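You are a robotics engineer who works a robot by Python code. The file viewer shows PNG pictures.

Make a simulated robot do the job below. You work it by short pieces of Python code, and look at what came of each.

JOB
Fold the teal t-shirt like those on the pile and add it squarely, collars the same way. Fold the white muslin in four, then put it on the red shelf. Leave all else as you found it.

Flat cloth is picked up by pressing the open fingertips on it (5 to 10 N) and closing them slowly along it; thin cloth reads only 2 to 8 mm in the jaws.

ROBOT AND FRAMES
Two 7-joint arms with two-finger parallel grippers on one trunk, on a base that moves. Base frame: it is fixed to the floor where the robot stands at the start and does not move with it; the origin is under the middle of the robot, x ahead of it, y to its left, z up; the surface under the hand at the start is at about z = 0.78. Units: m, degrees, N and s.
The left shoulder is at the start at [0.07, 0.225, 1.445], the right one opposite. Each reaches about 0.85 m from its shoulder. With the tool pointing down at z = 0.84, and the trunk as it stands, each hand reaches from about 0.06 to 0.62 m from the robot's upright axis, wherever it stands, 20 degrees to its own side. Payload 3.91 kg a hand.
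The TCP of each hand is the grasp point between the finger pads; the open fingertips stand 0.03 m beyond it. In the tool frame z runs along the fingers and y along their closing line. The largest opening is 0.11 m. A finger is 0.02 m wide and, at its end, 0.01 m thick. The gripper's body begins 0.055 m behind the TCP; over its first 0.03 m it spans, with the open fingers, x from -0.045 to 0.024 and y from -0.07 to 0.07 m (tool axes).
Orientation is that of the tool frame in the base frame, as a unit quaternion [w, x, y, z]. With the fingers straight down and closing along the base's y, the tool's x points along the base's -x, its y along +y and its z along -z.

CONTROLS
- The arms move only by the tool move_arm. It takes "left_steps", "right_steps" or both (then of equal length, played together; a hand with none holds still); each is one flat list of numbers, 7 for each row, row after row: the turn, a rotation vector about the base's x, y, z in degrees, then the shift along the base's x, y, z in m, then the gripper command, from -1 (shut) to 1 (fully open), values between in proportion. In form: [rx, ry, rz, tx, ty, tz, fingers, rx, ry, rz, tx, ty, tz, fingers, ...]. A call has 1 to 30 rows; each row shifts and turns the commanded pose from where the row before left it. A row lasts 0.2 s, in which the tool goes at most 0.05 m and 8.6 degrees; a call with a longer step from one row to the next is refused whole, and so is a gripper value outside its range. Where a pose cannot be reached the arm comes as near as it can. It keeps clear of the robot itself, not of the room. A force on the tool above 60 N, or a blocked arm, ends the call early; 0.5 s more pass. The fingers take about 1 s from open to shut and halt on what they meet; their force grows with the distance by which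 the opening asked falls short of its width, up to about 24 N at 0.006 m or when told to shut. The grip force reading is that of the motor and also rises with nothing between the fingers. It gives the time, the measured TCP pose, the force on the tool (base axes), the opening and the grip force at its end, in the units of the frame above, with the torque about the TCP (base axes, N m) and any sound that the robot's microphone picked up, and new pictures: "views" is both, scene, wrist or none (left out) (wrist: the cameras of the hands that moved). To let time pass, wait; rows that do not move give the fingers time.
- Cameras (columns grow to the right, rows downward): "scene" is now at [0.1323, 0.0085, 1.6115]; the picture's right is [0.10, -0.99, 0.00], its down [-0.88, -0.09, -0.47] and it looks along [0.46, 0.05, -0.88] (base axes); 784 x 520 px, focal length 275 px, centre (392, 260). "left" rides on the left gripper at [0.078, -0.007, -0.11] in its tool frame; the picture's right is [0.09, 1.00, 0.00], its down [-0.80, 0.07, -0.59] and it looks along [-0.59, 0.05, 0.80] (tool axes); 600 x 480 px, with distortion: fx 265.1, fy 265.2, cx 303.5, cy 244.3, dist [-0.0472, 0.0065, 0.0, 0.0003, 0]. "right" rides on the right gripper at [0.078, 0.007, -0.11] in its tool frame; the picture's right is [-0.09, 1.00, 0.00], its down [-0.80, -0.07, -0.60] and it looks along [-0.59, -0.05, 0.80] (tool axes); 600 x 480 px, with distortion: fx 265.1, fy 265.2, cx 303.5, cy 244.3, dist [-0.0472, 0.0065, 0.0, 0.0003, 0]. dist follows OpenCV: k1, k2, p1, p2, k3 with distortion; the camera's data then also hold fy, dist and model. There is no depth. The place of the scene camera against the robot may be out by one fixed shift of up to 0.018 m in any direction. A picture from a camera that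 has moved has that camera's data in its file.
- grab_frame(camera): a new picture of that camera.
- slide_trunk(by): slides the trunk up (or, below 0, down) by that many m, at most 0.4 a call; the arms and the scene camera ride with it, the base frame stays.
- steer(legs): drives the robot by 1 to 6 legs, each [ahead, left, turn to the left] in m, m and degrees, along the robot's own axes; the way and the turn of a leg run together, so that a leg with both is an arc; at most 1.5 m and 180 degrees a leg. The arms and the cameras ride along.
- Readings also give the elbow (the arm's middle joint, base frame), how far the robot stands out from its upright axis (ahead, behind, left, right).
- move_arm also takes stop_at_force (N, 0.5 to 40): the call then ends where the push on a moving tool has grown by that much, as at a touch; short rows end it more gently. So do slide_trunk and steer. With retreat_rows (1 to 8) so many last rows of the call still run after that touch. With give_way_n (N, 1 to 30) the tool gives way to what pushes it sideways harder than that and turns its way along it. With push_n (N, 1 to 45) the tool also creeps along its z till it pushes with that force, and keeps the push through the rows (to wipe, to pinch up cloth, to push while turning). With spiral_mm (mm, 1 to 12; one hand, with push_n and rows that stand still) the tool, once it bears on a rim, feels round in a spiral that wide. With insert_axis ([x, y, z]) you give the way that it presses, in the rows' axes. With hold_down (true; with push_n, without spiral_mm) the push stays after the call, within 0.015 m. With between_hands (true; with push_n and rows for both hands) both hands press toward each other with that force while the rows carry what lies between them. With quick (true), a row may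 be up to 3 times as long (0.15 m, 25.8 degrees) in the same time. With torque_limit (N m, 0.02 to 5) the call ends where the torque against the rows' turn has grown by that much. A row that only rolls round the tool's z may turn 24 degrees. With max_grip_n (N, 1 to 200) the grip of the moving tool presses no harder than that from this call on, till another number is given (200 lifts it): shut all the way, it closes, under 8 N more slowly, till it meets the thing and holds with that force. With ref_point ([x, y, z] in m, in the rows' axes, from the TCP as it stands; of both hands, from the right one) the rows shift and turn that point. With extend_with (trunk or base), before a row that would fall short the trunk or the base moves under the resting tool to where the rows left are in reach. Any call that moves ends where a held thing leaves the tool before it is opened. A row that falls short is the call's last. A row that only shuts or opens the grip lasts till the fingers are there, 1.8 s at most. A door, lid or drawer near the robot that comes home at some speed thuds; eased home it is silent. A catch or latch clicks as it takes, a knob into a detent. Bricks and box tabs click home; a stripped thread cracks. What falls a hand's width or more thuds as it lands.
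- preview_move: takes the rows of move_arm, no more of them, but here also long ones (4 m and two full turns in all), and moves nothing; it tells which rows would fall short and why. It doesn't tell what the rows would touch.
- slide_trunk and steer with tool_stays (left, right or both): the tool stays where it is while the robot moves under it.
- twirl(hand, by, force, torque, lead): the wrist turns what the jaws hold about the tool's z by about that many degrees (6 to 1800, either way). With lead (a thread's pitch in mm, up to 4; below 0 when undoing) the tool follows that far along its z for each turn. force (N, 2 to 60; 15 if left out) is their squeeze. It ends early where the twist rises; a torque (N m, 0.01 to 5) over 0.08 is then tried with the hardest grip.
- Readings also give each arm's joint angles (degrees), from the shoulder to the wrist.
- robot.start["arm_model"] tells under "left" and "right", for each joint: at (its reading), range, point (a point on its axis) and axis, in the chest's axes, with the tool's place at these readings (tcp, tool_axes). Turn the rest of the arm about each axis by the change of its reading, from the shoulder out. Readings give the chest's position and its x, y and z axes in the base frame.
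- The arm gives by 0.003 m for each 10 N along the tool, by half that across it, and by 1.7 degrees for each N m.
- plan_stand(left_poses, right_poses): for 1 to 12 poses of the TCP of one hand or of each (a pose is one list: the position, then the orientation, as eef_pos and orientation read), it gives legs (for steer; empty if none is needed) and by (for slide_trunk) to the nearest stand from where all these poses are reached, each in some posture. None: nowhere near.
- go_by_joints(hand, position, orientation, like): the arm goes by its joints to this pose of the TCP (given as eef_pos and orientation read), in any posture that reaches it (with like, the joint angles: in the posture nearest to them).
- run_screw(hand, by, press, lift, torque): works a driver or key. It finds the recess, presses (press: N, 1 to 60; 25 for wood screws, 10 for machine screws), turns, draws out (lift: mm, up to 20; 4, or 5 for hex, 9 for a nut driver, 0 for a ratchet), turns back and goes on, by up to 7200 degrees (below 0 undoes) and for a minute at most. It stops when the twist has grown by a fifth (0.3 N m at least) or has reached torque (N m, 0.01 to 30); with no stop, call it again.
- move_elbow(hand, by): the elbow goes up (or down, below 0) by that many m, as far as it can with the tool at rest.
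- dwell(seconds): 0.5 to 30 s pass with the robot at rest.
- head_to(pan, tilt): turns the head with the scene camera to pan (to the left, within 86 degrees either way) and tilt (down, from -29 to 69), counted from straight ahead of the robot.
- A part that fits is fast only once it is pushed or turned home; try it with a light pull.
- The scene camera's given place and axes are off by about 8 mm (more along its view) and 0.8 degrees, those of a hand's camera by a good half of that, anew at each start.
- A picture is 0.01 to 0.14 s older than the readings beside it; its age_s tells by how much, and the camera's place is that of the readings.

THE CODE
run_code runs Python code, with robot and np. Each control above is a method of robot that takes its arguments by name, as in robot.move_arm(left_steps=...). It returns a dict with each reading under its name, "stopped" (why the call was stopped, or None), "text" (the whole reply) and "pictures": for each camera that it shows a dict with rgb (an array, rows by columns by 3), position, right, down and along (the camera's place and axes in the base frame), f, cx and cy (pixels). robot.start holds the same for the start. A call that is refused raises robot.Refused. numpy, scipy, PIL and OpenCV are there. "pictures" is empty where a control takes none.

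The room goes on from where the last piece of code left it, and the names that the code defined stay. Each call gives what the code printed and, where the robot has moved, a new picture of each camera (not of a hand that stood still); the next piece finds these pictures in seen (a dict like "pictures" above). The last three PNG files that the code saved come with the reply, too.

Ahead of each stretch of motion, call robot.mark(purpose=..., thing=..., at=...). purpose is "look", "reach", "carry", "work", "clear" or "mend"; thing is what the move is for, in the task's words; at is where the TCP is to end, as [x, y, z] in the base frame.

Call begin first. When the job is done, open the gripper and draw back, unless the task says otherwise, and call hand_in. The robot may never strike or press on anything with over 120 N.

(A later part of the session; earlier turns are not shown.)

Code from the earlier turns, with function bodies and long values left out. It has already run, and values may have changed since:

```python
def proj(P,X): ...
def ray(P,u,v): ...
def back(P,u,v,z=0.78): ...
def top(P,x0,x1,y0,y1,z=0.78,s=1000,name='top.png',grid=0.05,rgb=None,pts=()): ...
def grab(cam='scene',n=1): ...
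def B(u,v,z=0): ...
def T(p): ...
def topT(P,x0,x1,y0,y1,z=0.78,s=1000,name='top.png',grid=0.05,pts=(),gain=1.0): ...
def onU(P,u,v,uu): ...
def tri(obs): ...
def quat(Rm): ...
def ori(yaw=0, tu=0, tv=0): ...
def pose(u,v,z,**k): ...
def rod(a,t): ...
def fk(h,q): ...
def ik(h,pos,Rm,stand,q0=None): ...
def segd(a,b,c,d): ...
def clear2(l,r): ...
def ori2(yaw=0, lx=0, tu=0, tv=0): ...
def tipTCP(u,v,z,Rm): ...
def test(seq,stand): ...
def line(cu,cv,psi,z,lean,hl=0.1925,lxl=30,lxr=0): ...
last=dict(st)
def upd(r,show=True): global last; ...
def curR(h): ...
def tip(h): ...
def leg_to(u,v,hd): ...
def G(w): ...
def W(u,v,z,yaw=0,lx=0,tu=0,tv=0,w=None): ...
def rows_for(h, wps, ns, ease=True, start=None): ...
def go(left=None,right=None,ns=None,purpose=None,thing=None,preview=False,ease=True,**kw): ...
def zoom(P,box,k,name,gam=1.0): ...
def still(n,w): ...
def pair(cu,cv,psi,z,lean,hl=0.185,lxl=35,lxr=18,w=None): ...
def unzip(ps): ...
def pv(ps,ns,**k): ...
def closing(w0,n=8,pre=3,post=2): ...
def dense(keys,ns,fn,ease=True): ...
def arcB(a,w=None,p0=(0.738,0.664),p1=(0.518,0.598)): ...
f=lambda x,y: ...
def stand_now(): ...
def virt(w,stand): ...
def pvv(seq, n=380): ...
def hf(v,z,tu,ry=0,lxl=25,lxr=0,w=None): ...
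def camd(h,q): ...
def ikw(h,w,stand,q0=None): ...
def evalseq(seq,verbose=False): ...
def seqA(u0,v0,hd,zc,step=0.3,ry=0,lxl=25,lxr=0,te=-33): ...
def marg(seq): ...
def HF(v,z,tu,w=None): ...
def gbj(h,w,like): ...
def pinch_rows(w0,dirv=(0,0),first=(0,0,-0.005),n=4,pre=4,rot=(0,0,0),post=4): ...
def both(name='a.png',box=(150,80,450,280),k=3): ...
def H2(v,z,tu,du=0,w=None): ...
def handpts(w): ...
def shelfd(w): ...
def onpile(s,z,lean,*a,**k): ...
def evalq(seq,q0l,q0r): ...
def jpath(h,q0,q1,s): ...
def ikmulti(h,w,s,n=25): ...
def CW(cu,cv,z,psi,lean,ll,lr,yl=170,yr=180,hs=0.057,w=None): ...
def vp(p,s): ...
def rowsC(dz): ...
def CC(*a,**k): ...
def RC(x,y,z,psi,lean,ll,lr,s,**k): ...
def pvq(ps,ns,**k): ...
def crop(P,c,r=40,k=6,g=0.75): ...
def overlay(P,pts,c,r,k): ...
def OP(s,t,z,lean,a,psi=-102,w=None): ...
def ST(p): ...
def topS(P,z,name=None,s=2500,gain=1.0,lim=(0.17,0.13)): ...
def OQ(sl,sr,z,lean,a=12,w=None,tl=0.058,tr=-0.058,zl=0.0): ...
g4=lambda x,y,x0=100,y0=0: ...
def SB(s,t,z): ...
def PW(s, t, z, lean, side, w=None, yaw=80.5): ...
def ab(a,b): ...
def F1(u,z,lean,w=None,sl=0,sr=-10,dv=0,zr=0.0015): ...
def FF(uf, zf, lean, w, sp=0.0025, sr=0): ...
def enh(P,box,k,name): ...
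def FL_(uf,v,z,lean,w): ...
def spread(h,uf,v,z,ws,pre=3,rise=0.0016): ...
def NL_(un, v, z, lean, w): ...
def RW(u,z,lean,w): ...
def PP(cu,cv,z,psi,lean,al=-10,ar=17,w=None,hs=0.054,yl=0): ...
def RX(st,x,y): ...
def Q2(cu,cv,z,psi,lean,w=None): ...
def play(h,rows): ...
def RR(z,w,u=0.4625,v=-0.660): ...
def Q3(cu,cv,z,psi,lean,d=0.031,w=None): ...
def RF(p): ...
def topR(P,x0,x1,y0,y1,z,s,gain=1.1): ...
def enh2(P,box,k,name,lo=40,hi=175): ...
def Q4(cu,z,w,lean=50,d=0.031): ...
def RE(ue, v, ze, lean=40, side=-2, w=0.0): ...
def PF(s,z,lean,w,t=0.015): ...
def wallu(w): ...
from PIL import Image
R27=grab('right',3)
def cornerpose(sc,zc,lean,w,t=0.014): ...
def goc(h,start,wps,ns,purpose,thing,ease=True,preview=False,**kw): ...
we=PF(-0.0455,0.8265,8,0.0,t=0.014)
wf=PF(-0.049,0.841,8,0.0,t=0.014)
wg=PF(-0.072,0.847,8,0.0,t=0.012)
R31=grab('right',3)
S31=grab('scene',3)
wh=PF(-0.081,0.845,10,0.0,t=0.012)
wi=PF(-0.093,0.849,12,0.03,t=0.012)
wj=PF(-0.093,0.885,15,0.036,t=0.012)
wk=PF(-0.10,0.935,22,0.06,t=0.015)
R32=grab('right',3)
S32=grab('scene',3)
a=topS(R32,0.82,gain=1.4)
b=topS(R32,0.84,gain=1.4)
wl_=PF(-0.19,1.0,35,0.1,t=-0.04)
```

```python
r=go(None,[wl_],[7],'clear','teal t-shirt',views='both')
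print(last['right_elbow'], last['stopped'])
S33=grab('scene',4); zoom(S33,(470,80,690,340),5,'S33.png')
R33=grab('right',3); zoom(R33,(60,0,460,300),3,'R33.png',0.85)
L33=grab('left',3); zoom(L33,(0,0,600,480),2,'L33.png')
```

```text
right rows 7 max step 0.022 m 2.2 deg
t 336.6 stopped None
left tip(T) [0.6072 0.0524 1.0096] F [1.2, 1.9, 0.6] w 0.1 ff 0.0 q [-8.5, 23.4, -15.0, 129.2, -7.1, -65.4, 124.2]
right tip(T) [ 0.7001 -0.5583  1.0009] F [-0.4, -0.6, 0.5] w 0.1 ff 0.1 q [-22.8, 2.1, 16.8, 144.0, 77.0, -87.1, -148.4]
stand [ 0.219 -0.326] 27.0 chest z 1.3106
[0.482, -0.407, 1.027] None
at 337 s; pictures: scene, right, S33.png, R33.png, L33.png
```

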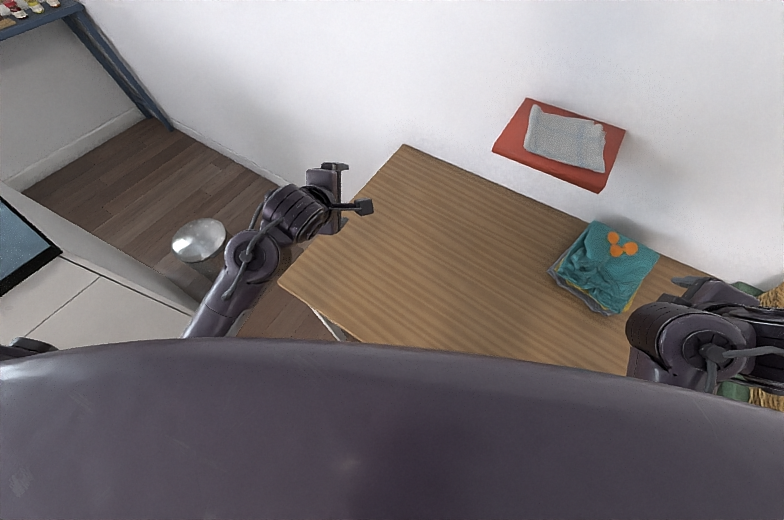

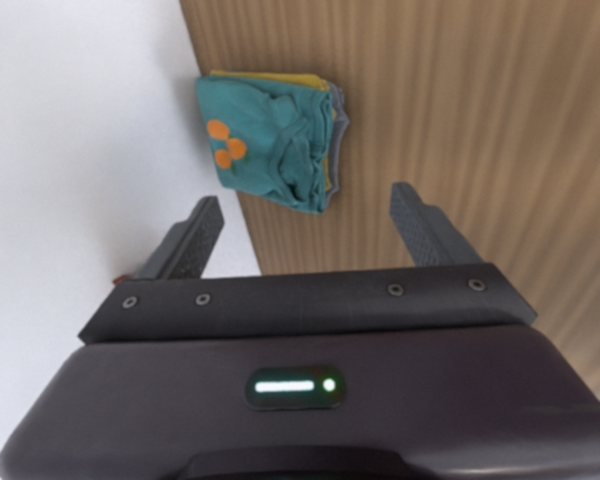

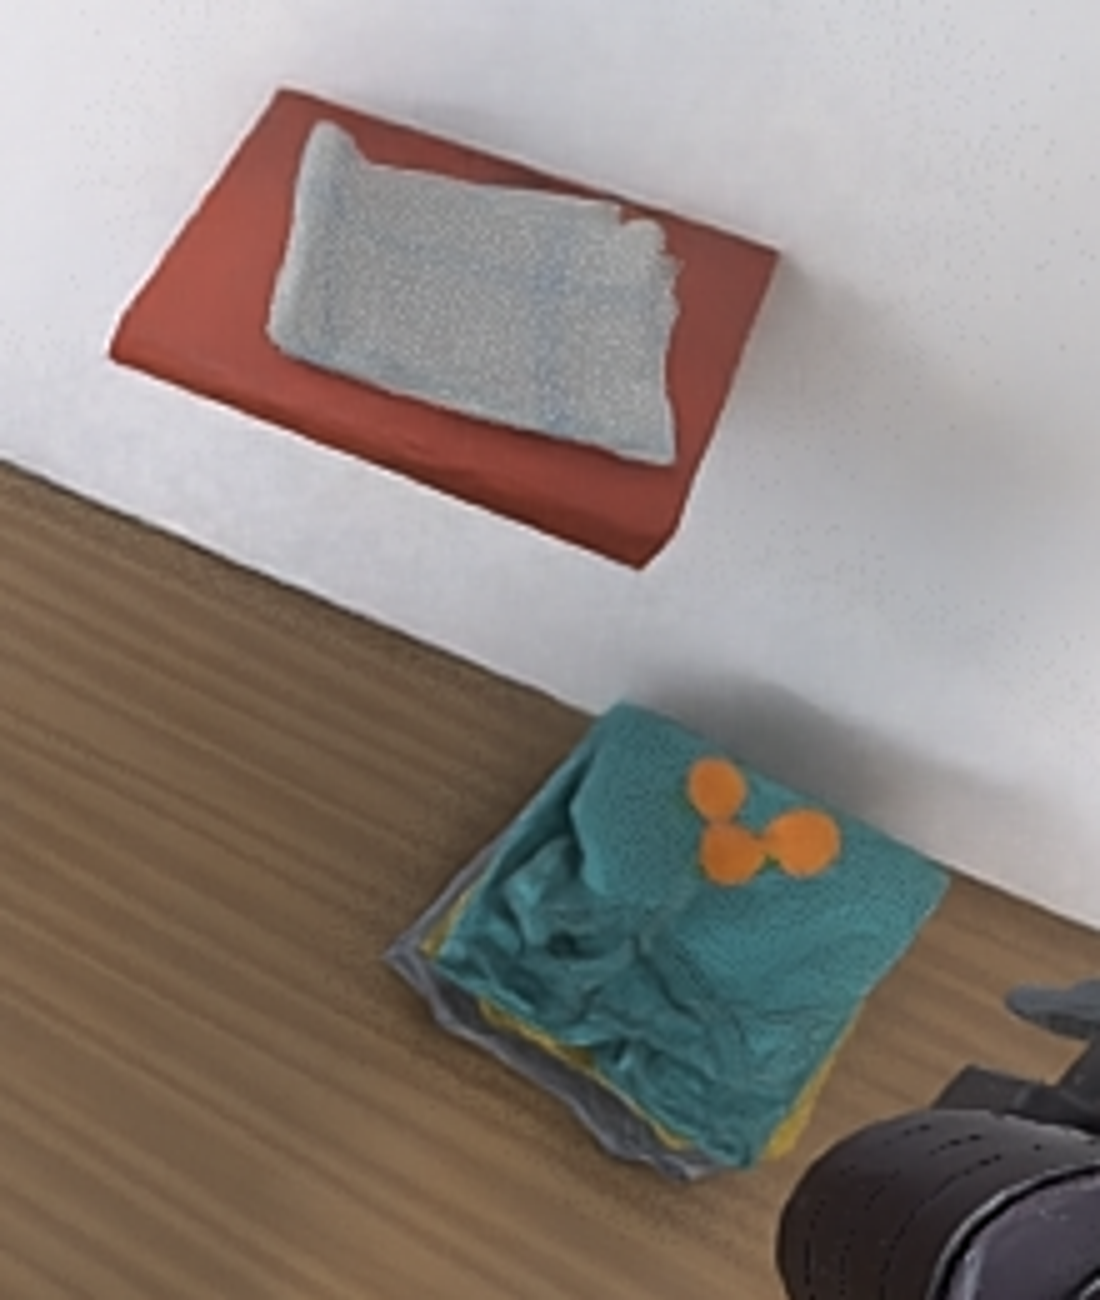

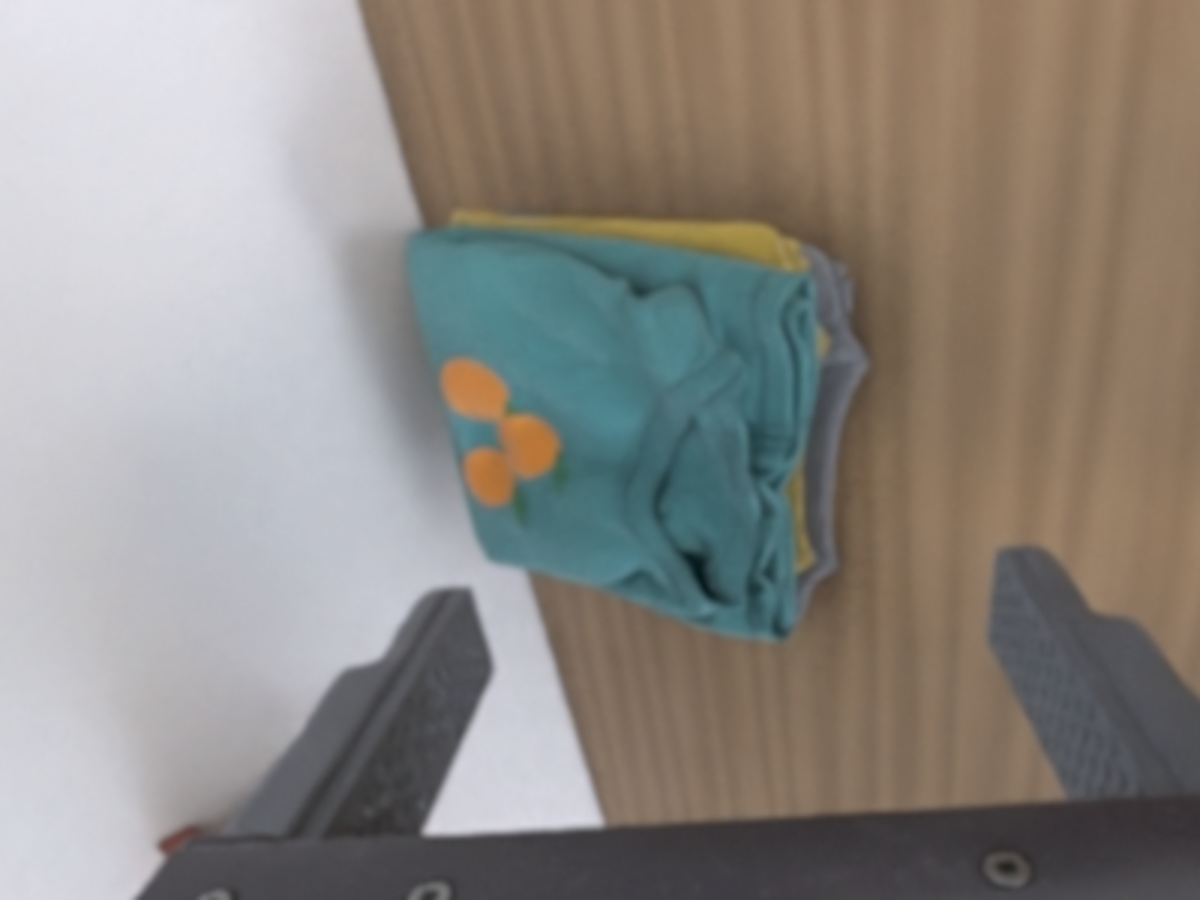

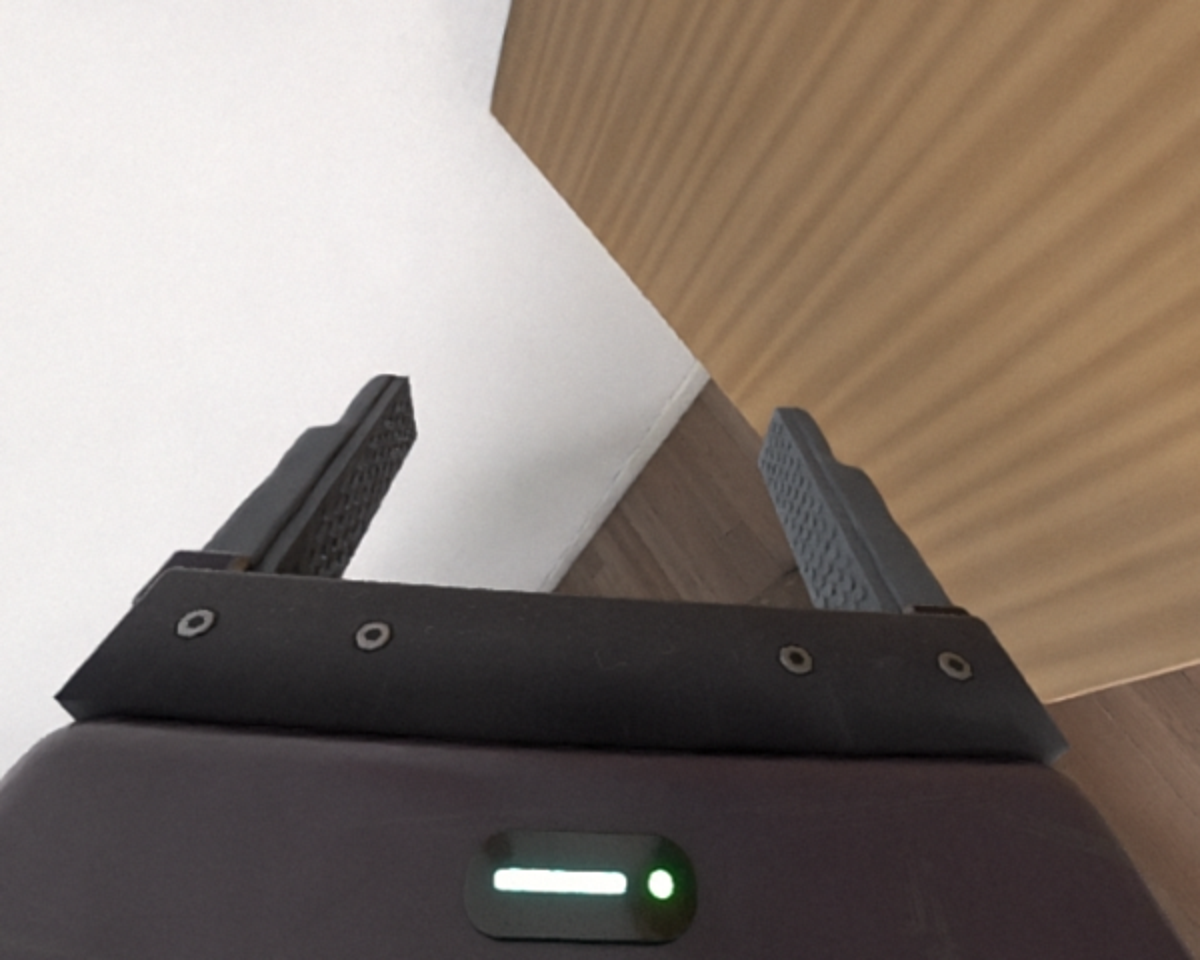

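Request:
hand_in()

```text
Handed in.
```

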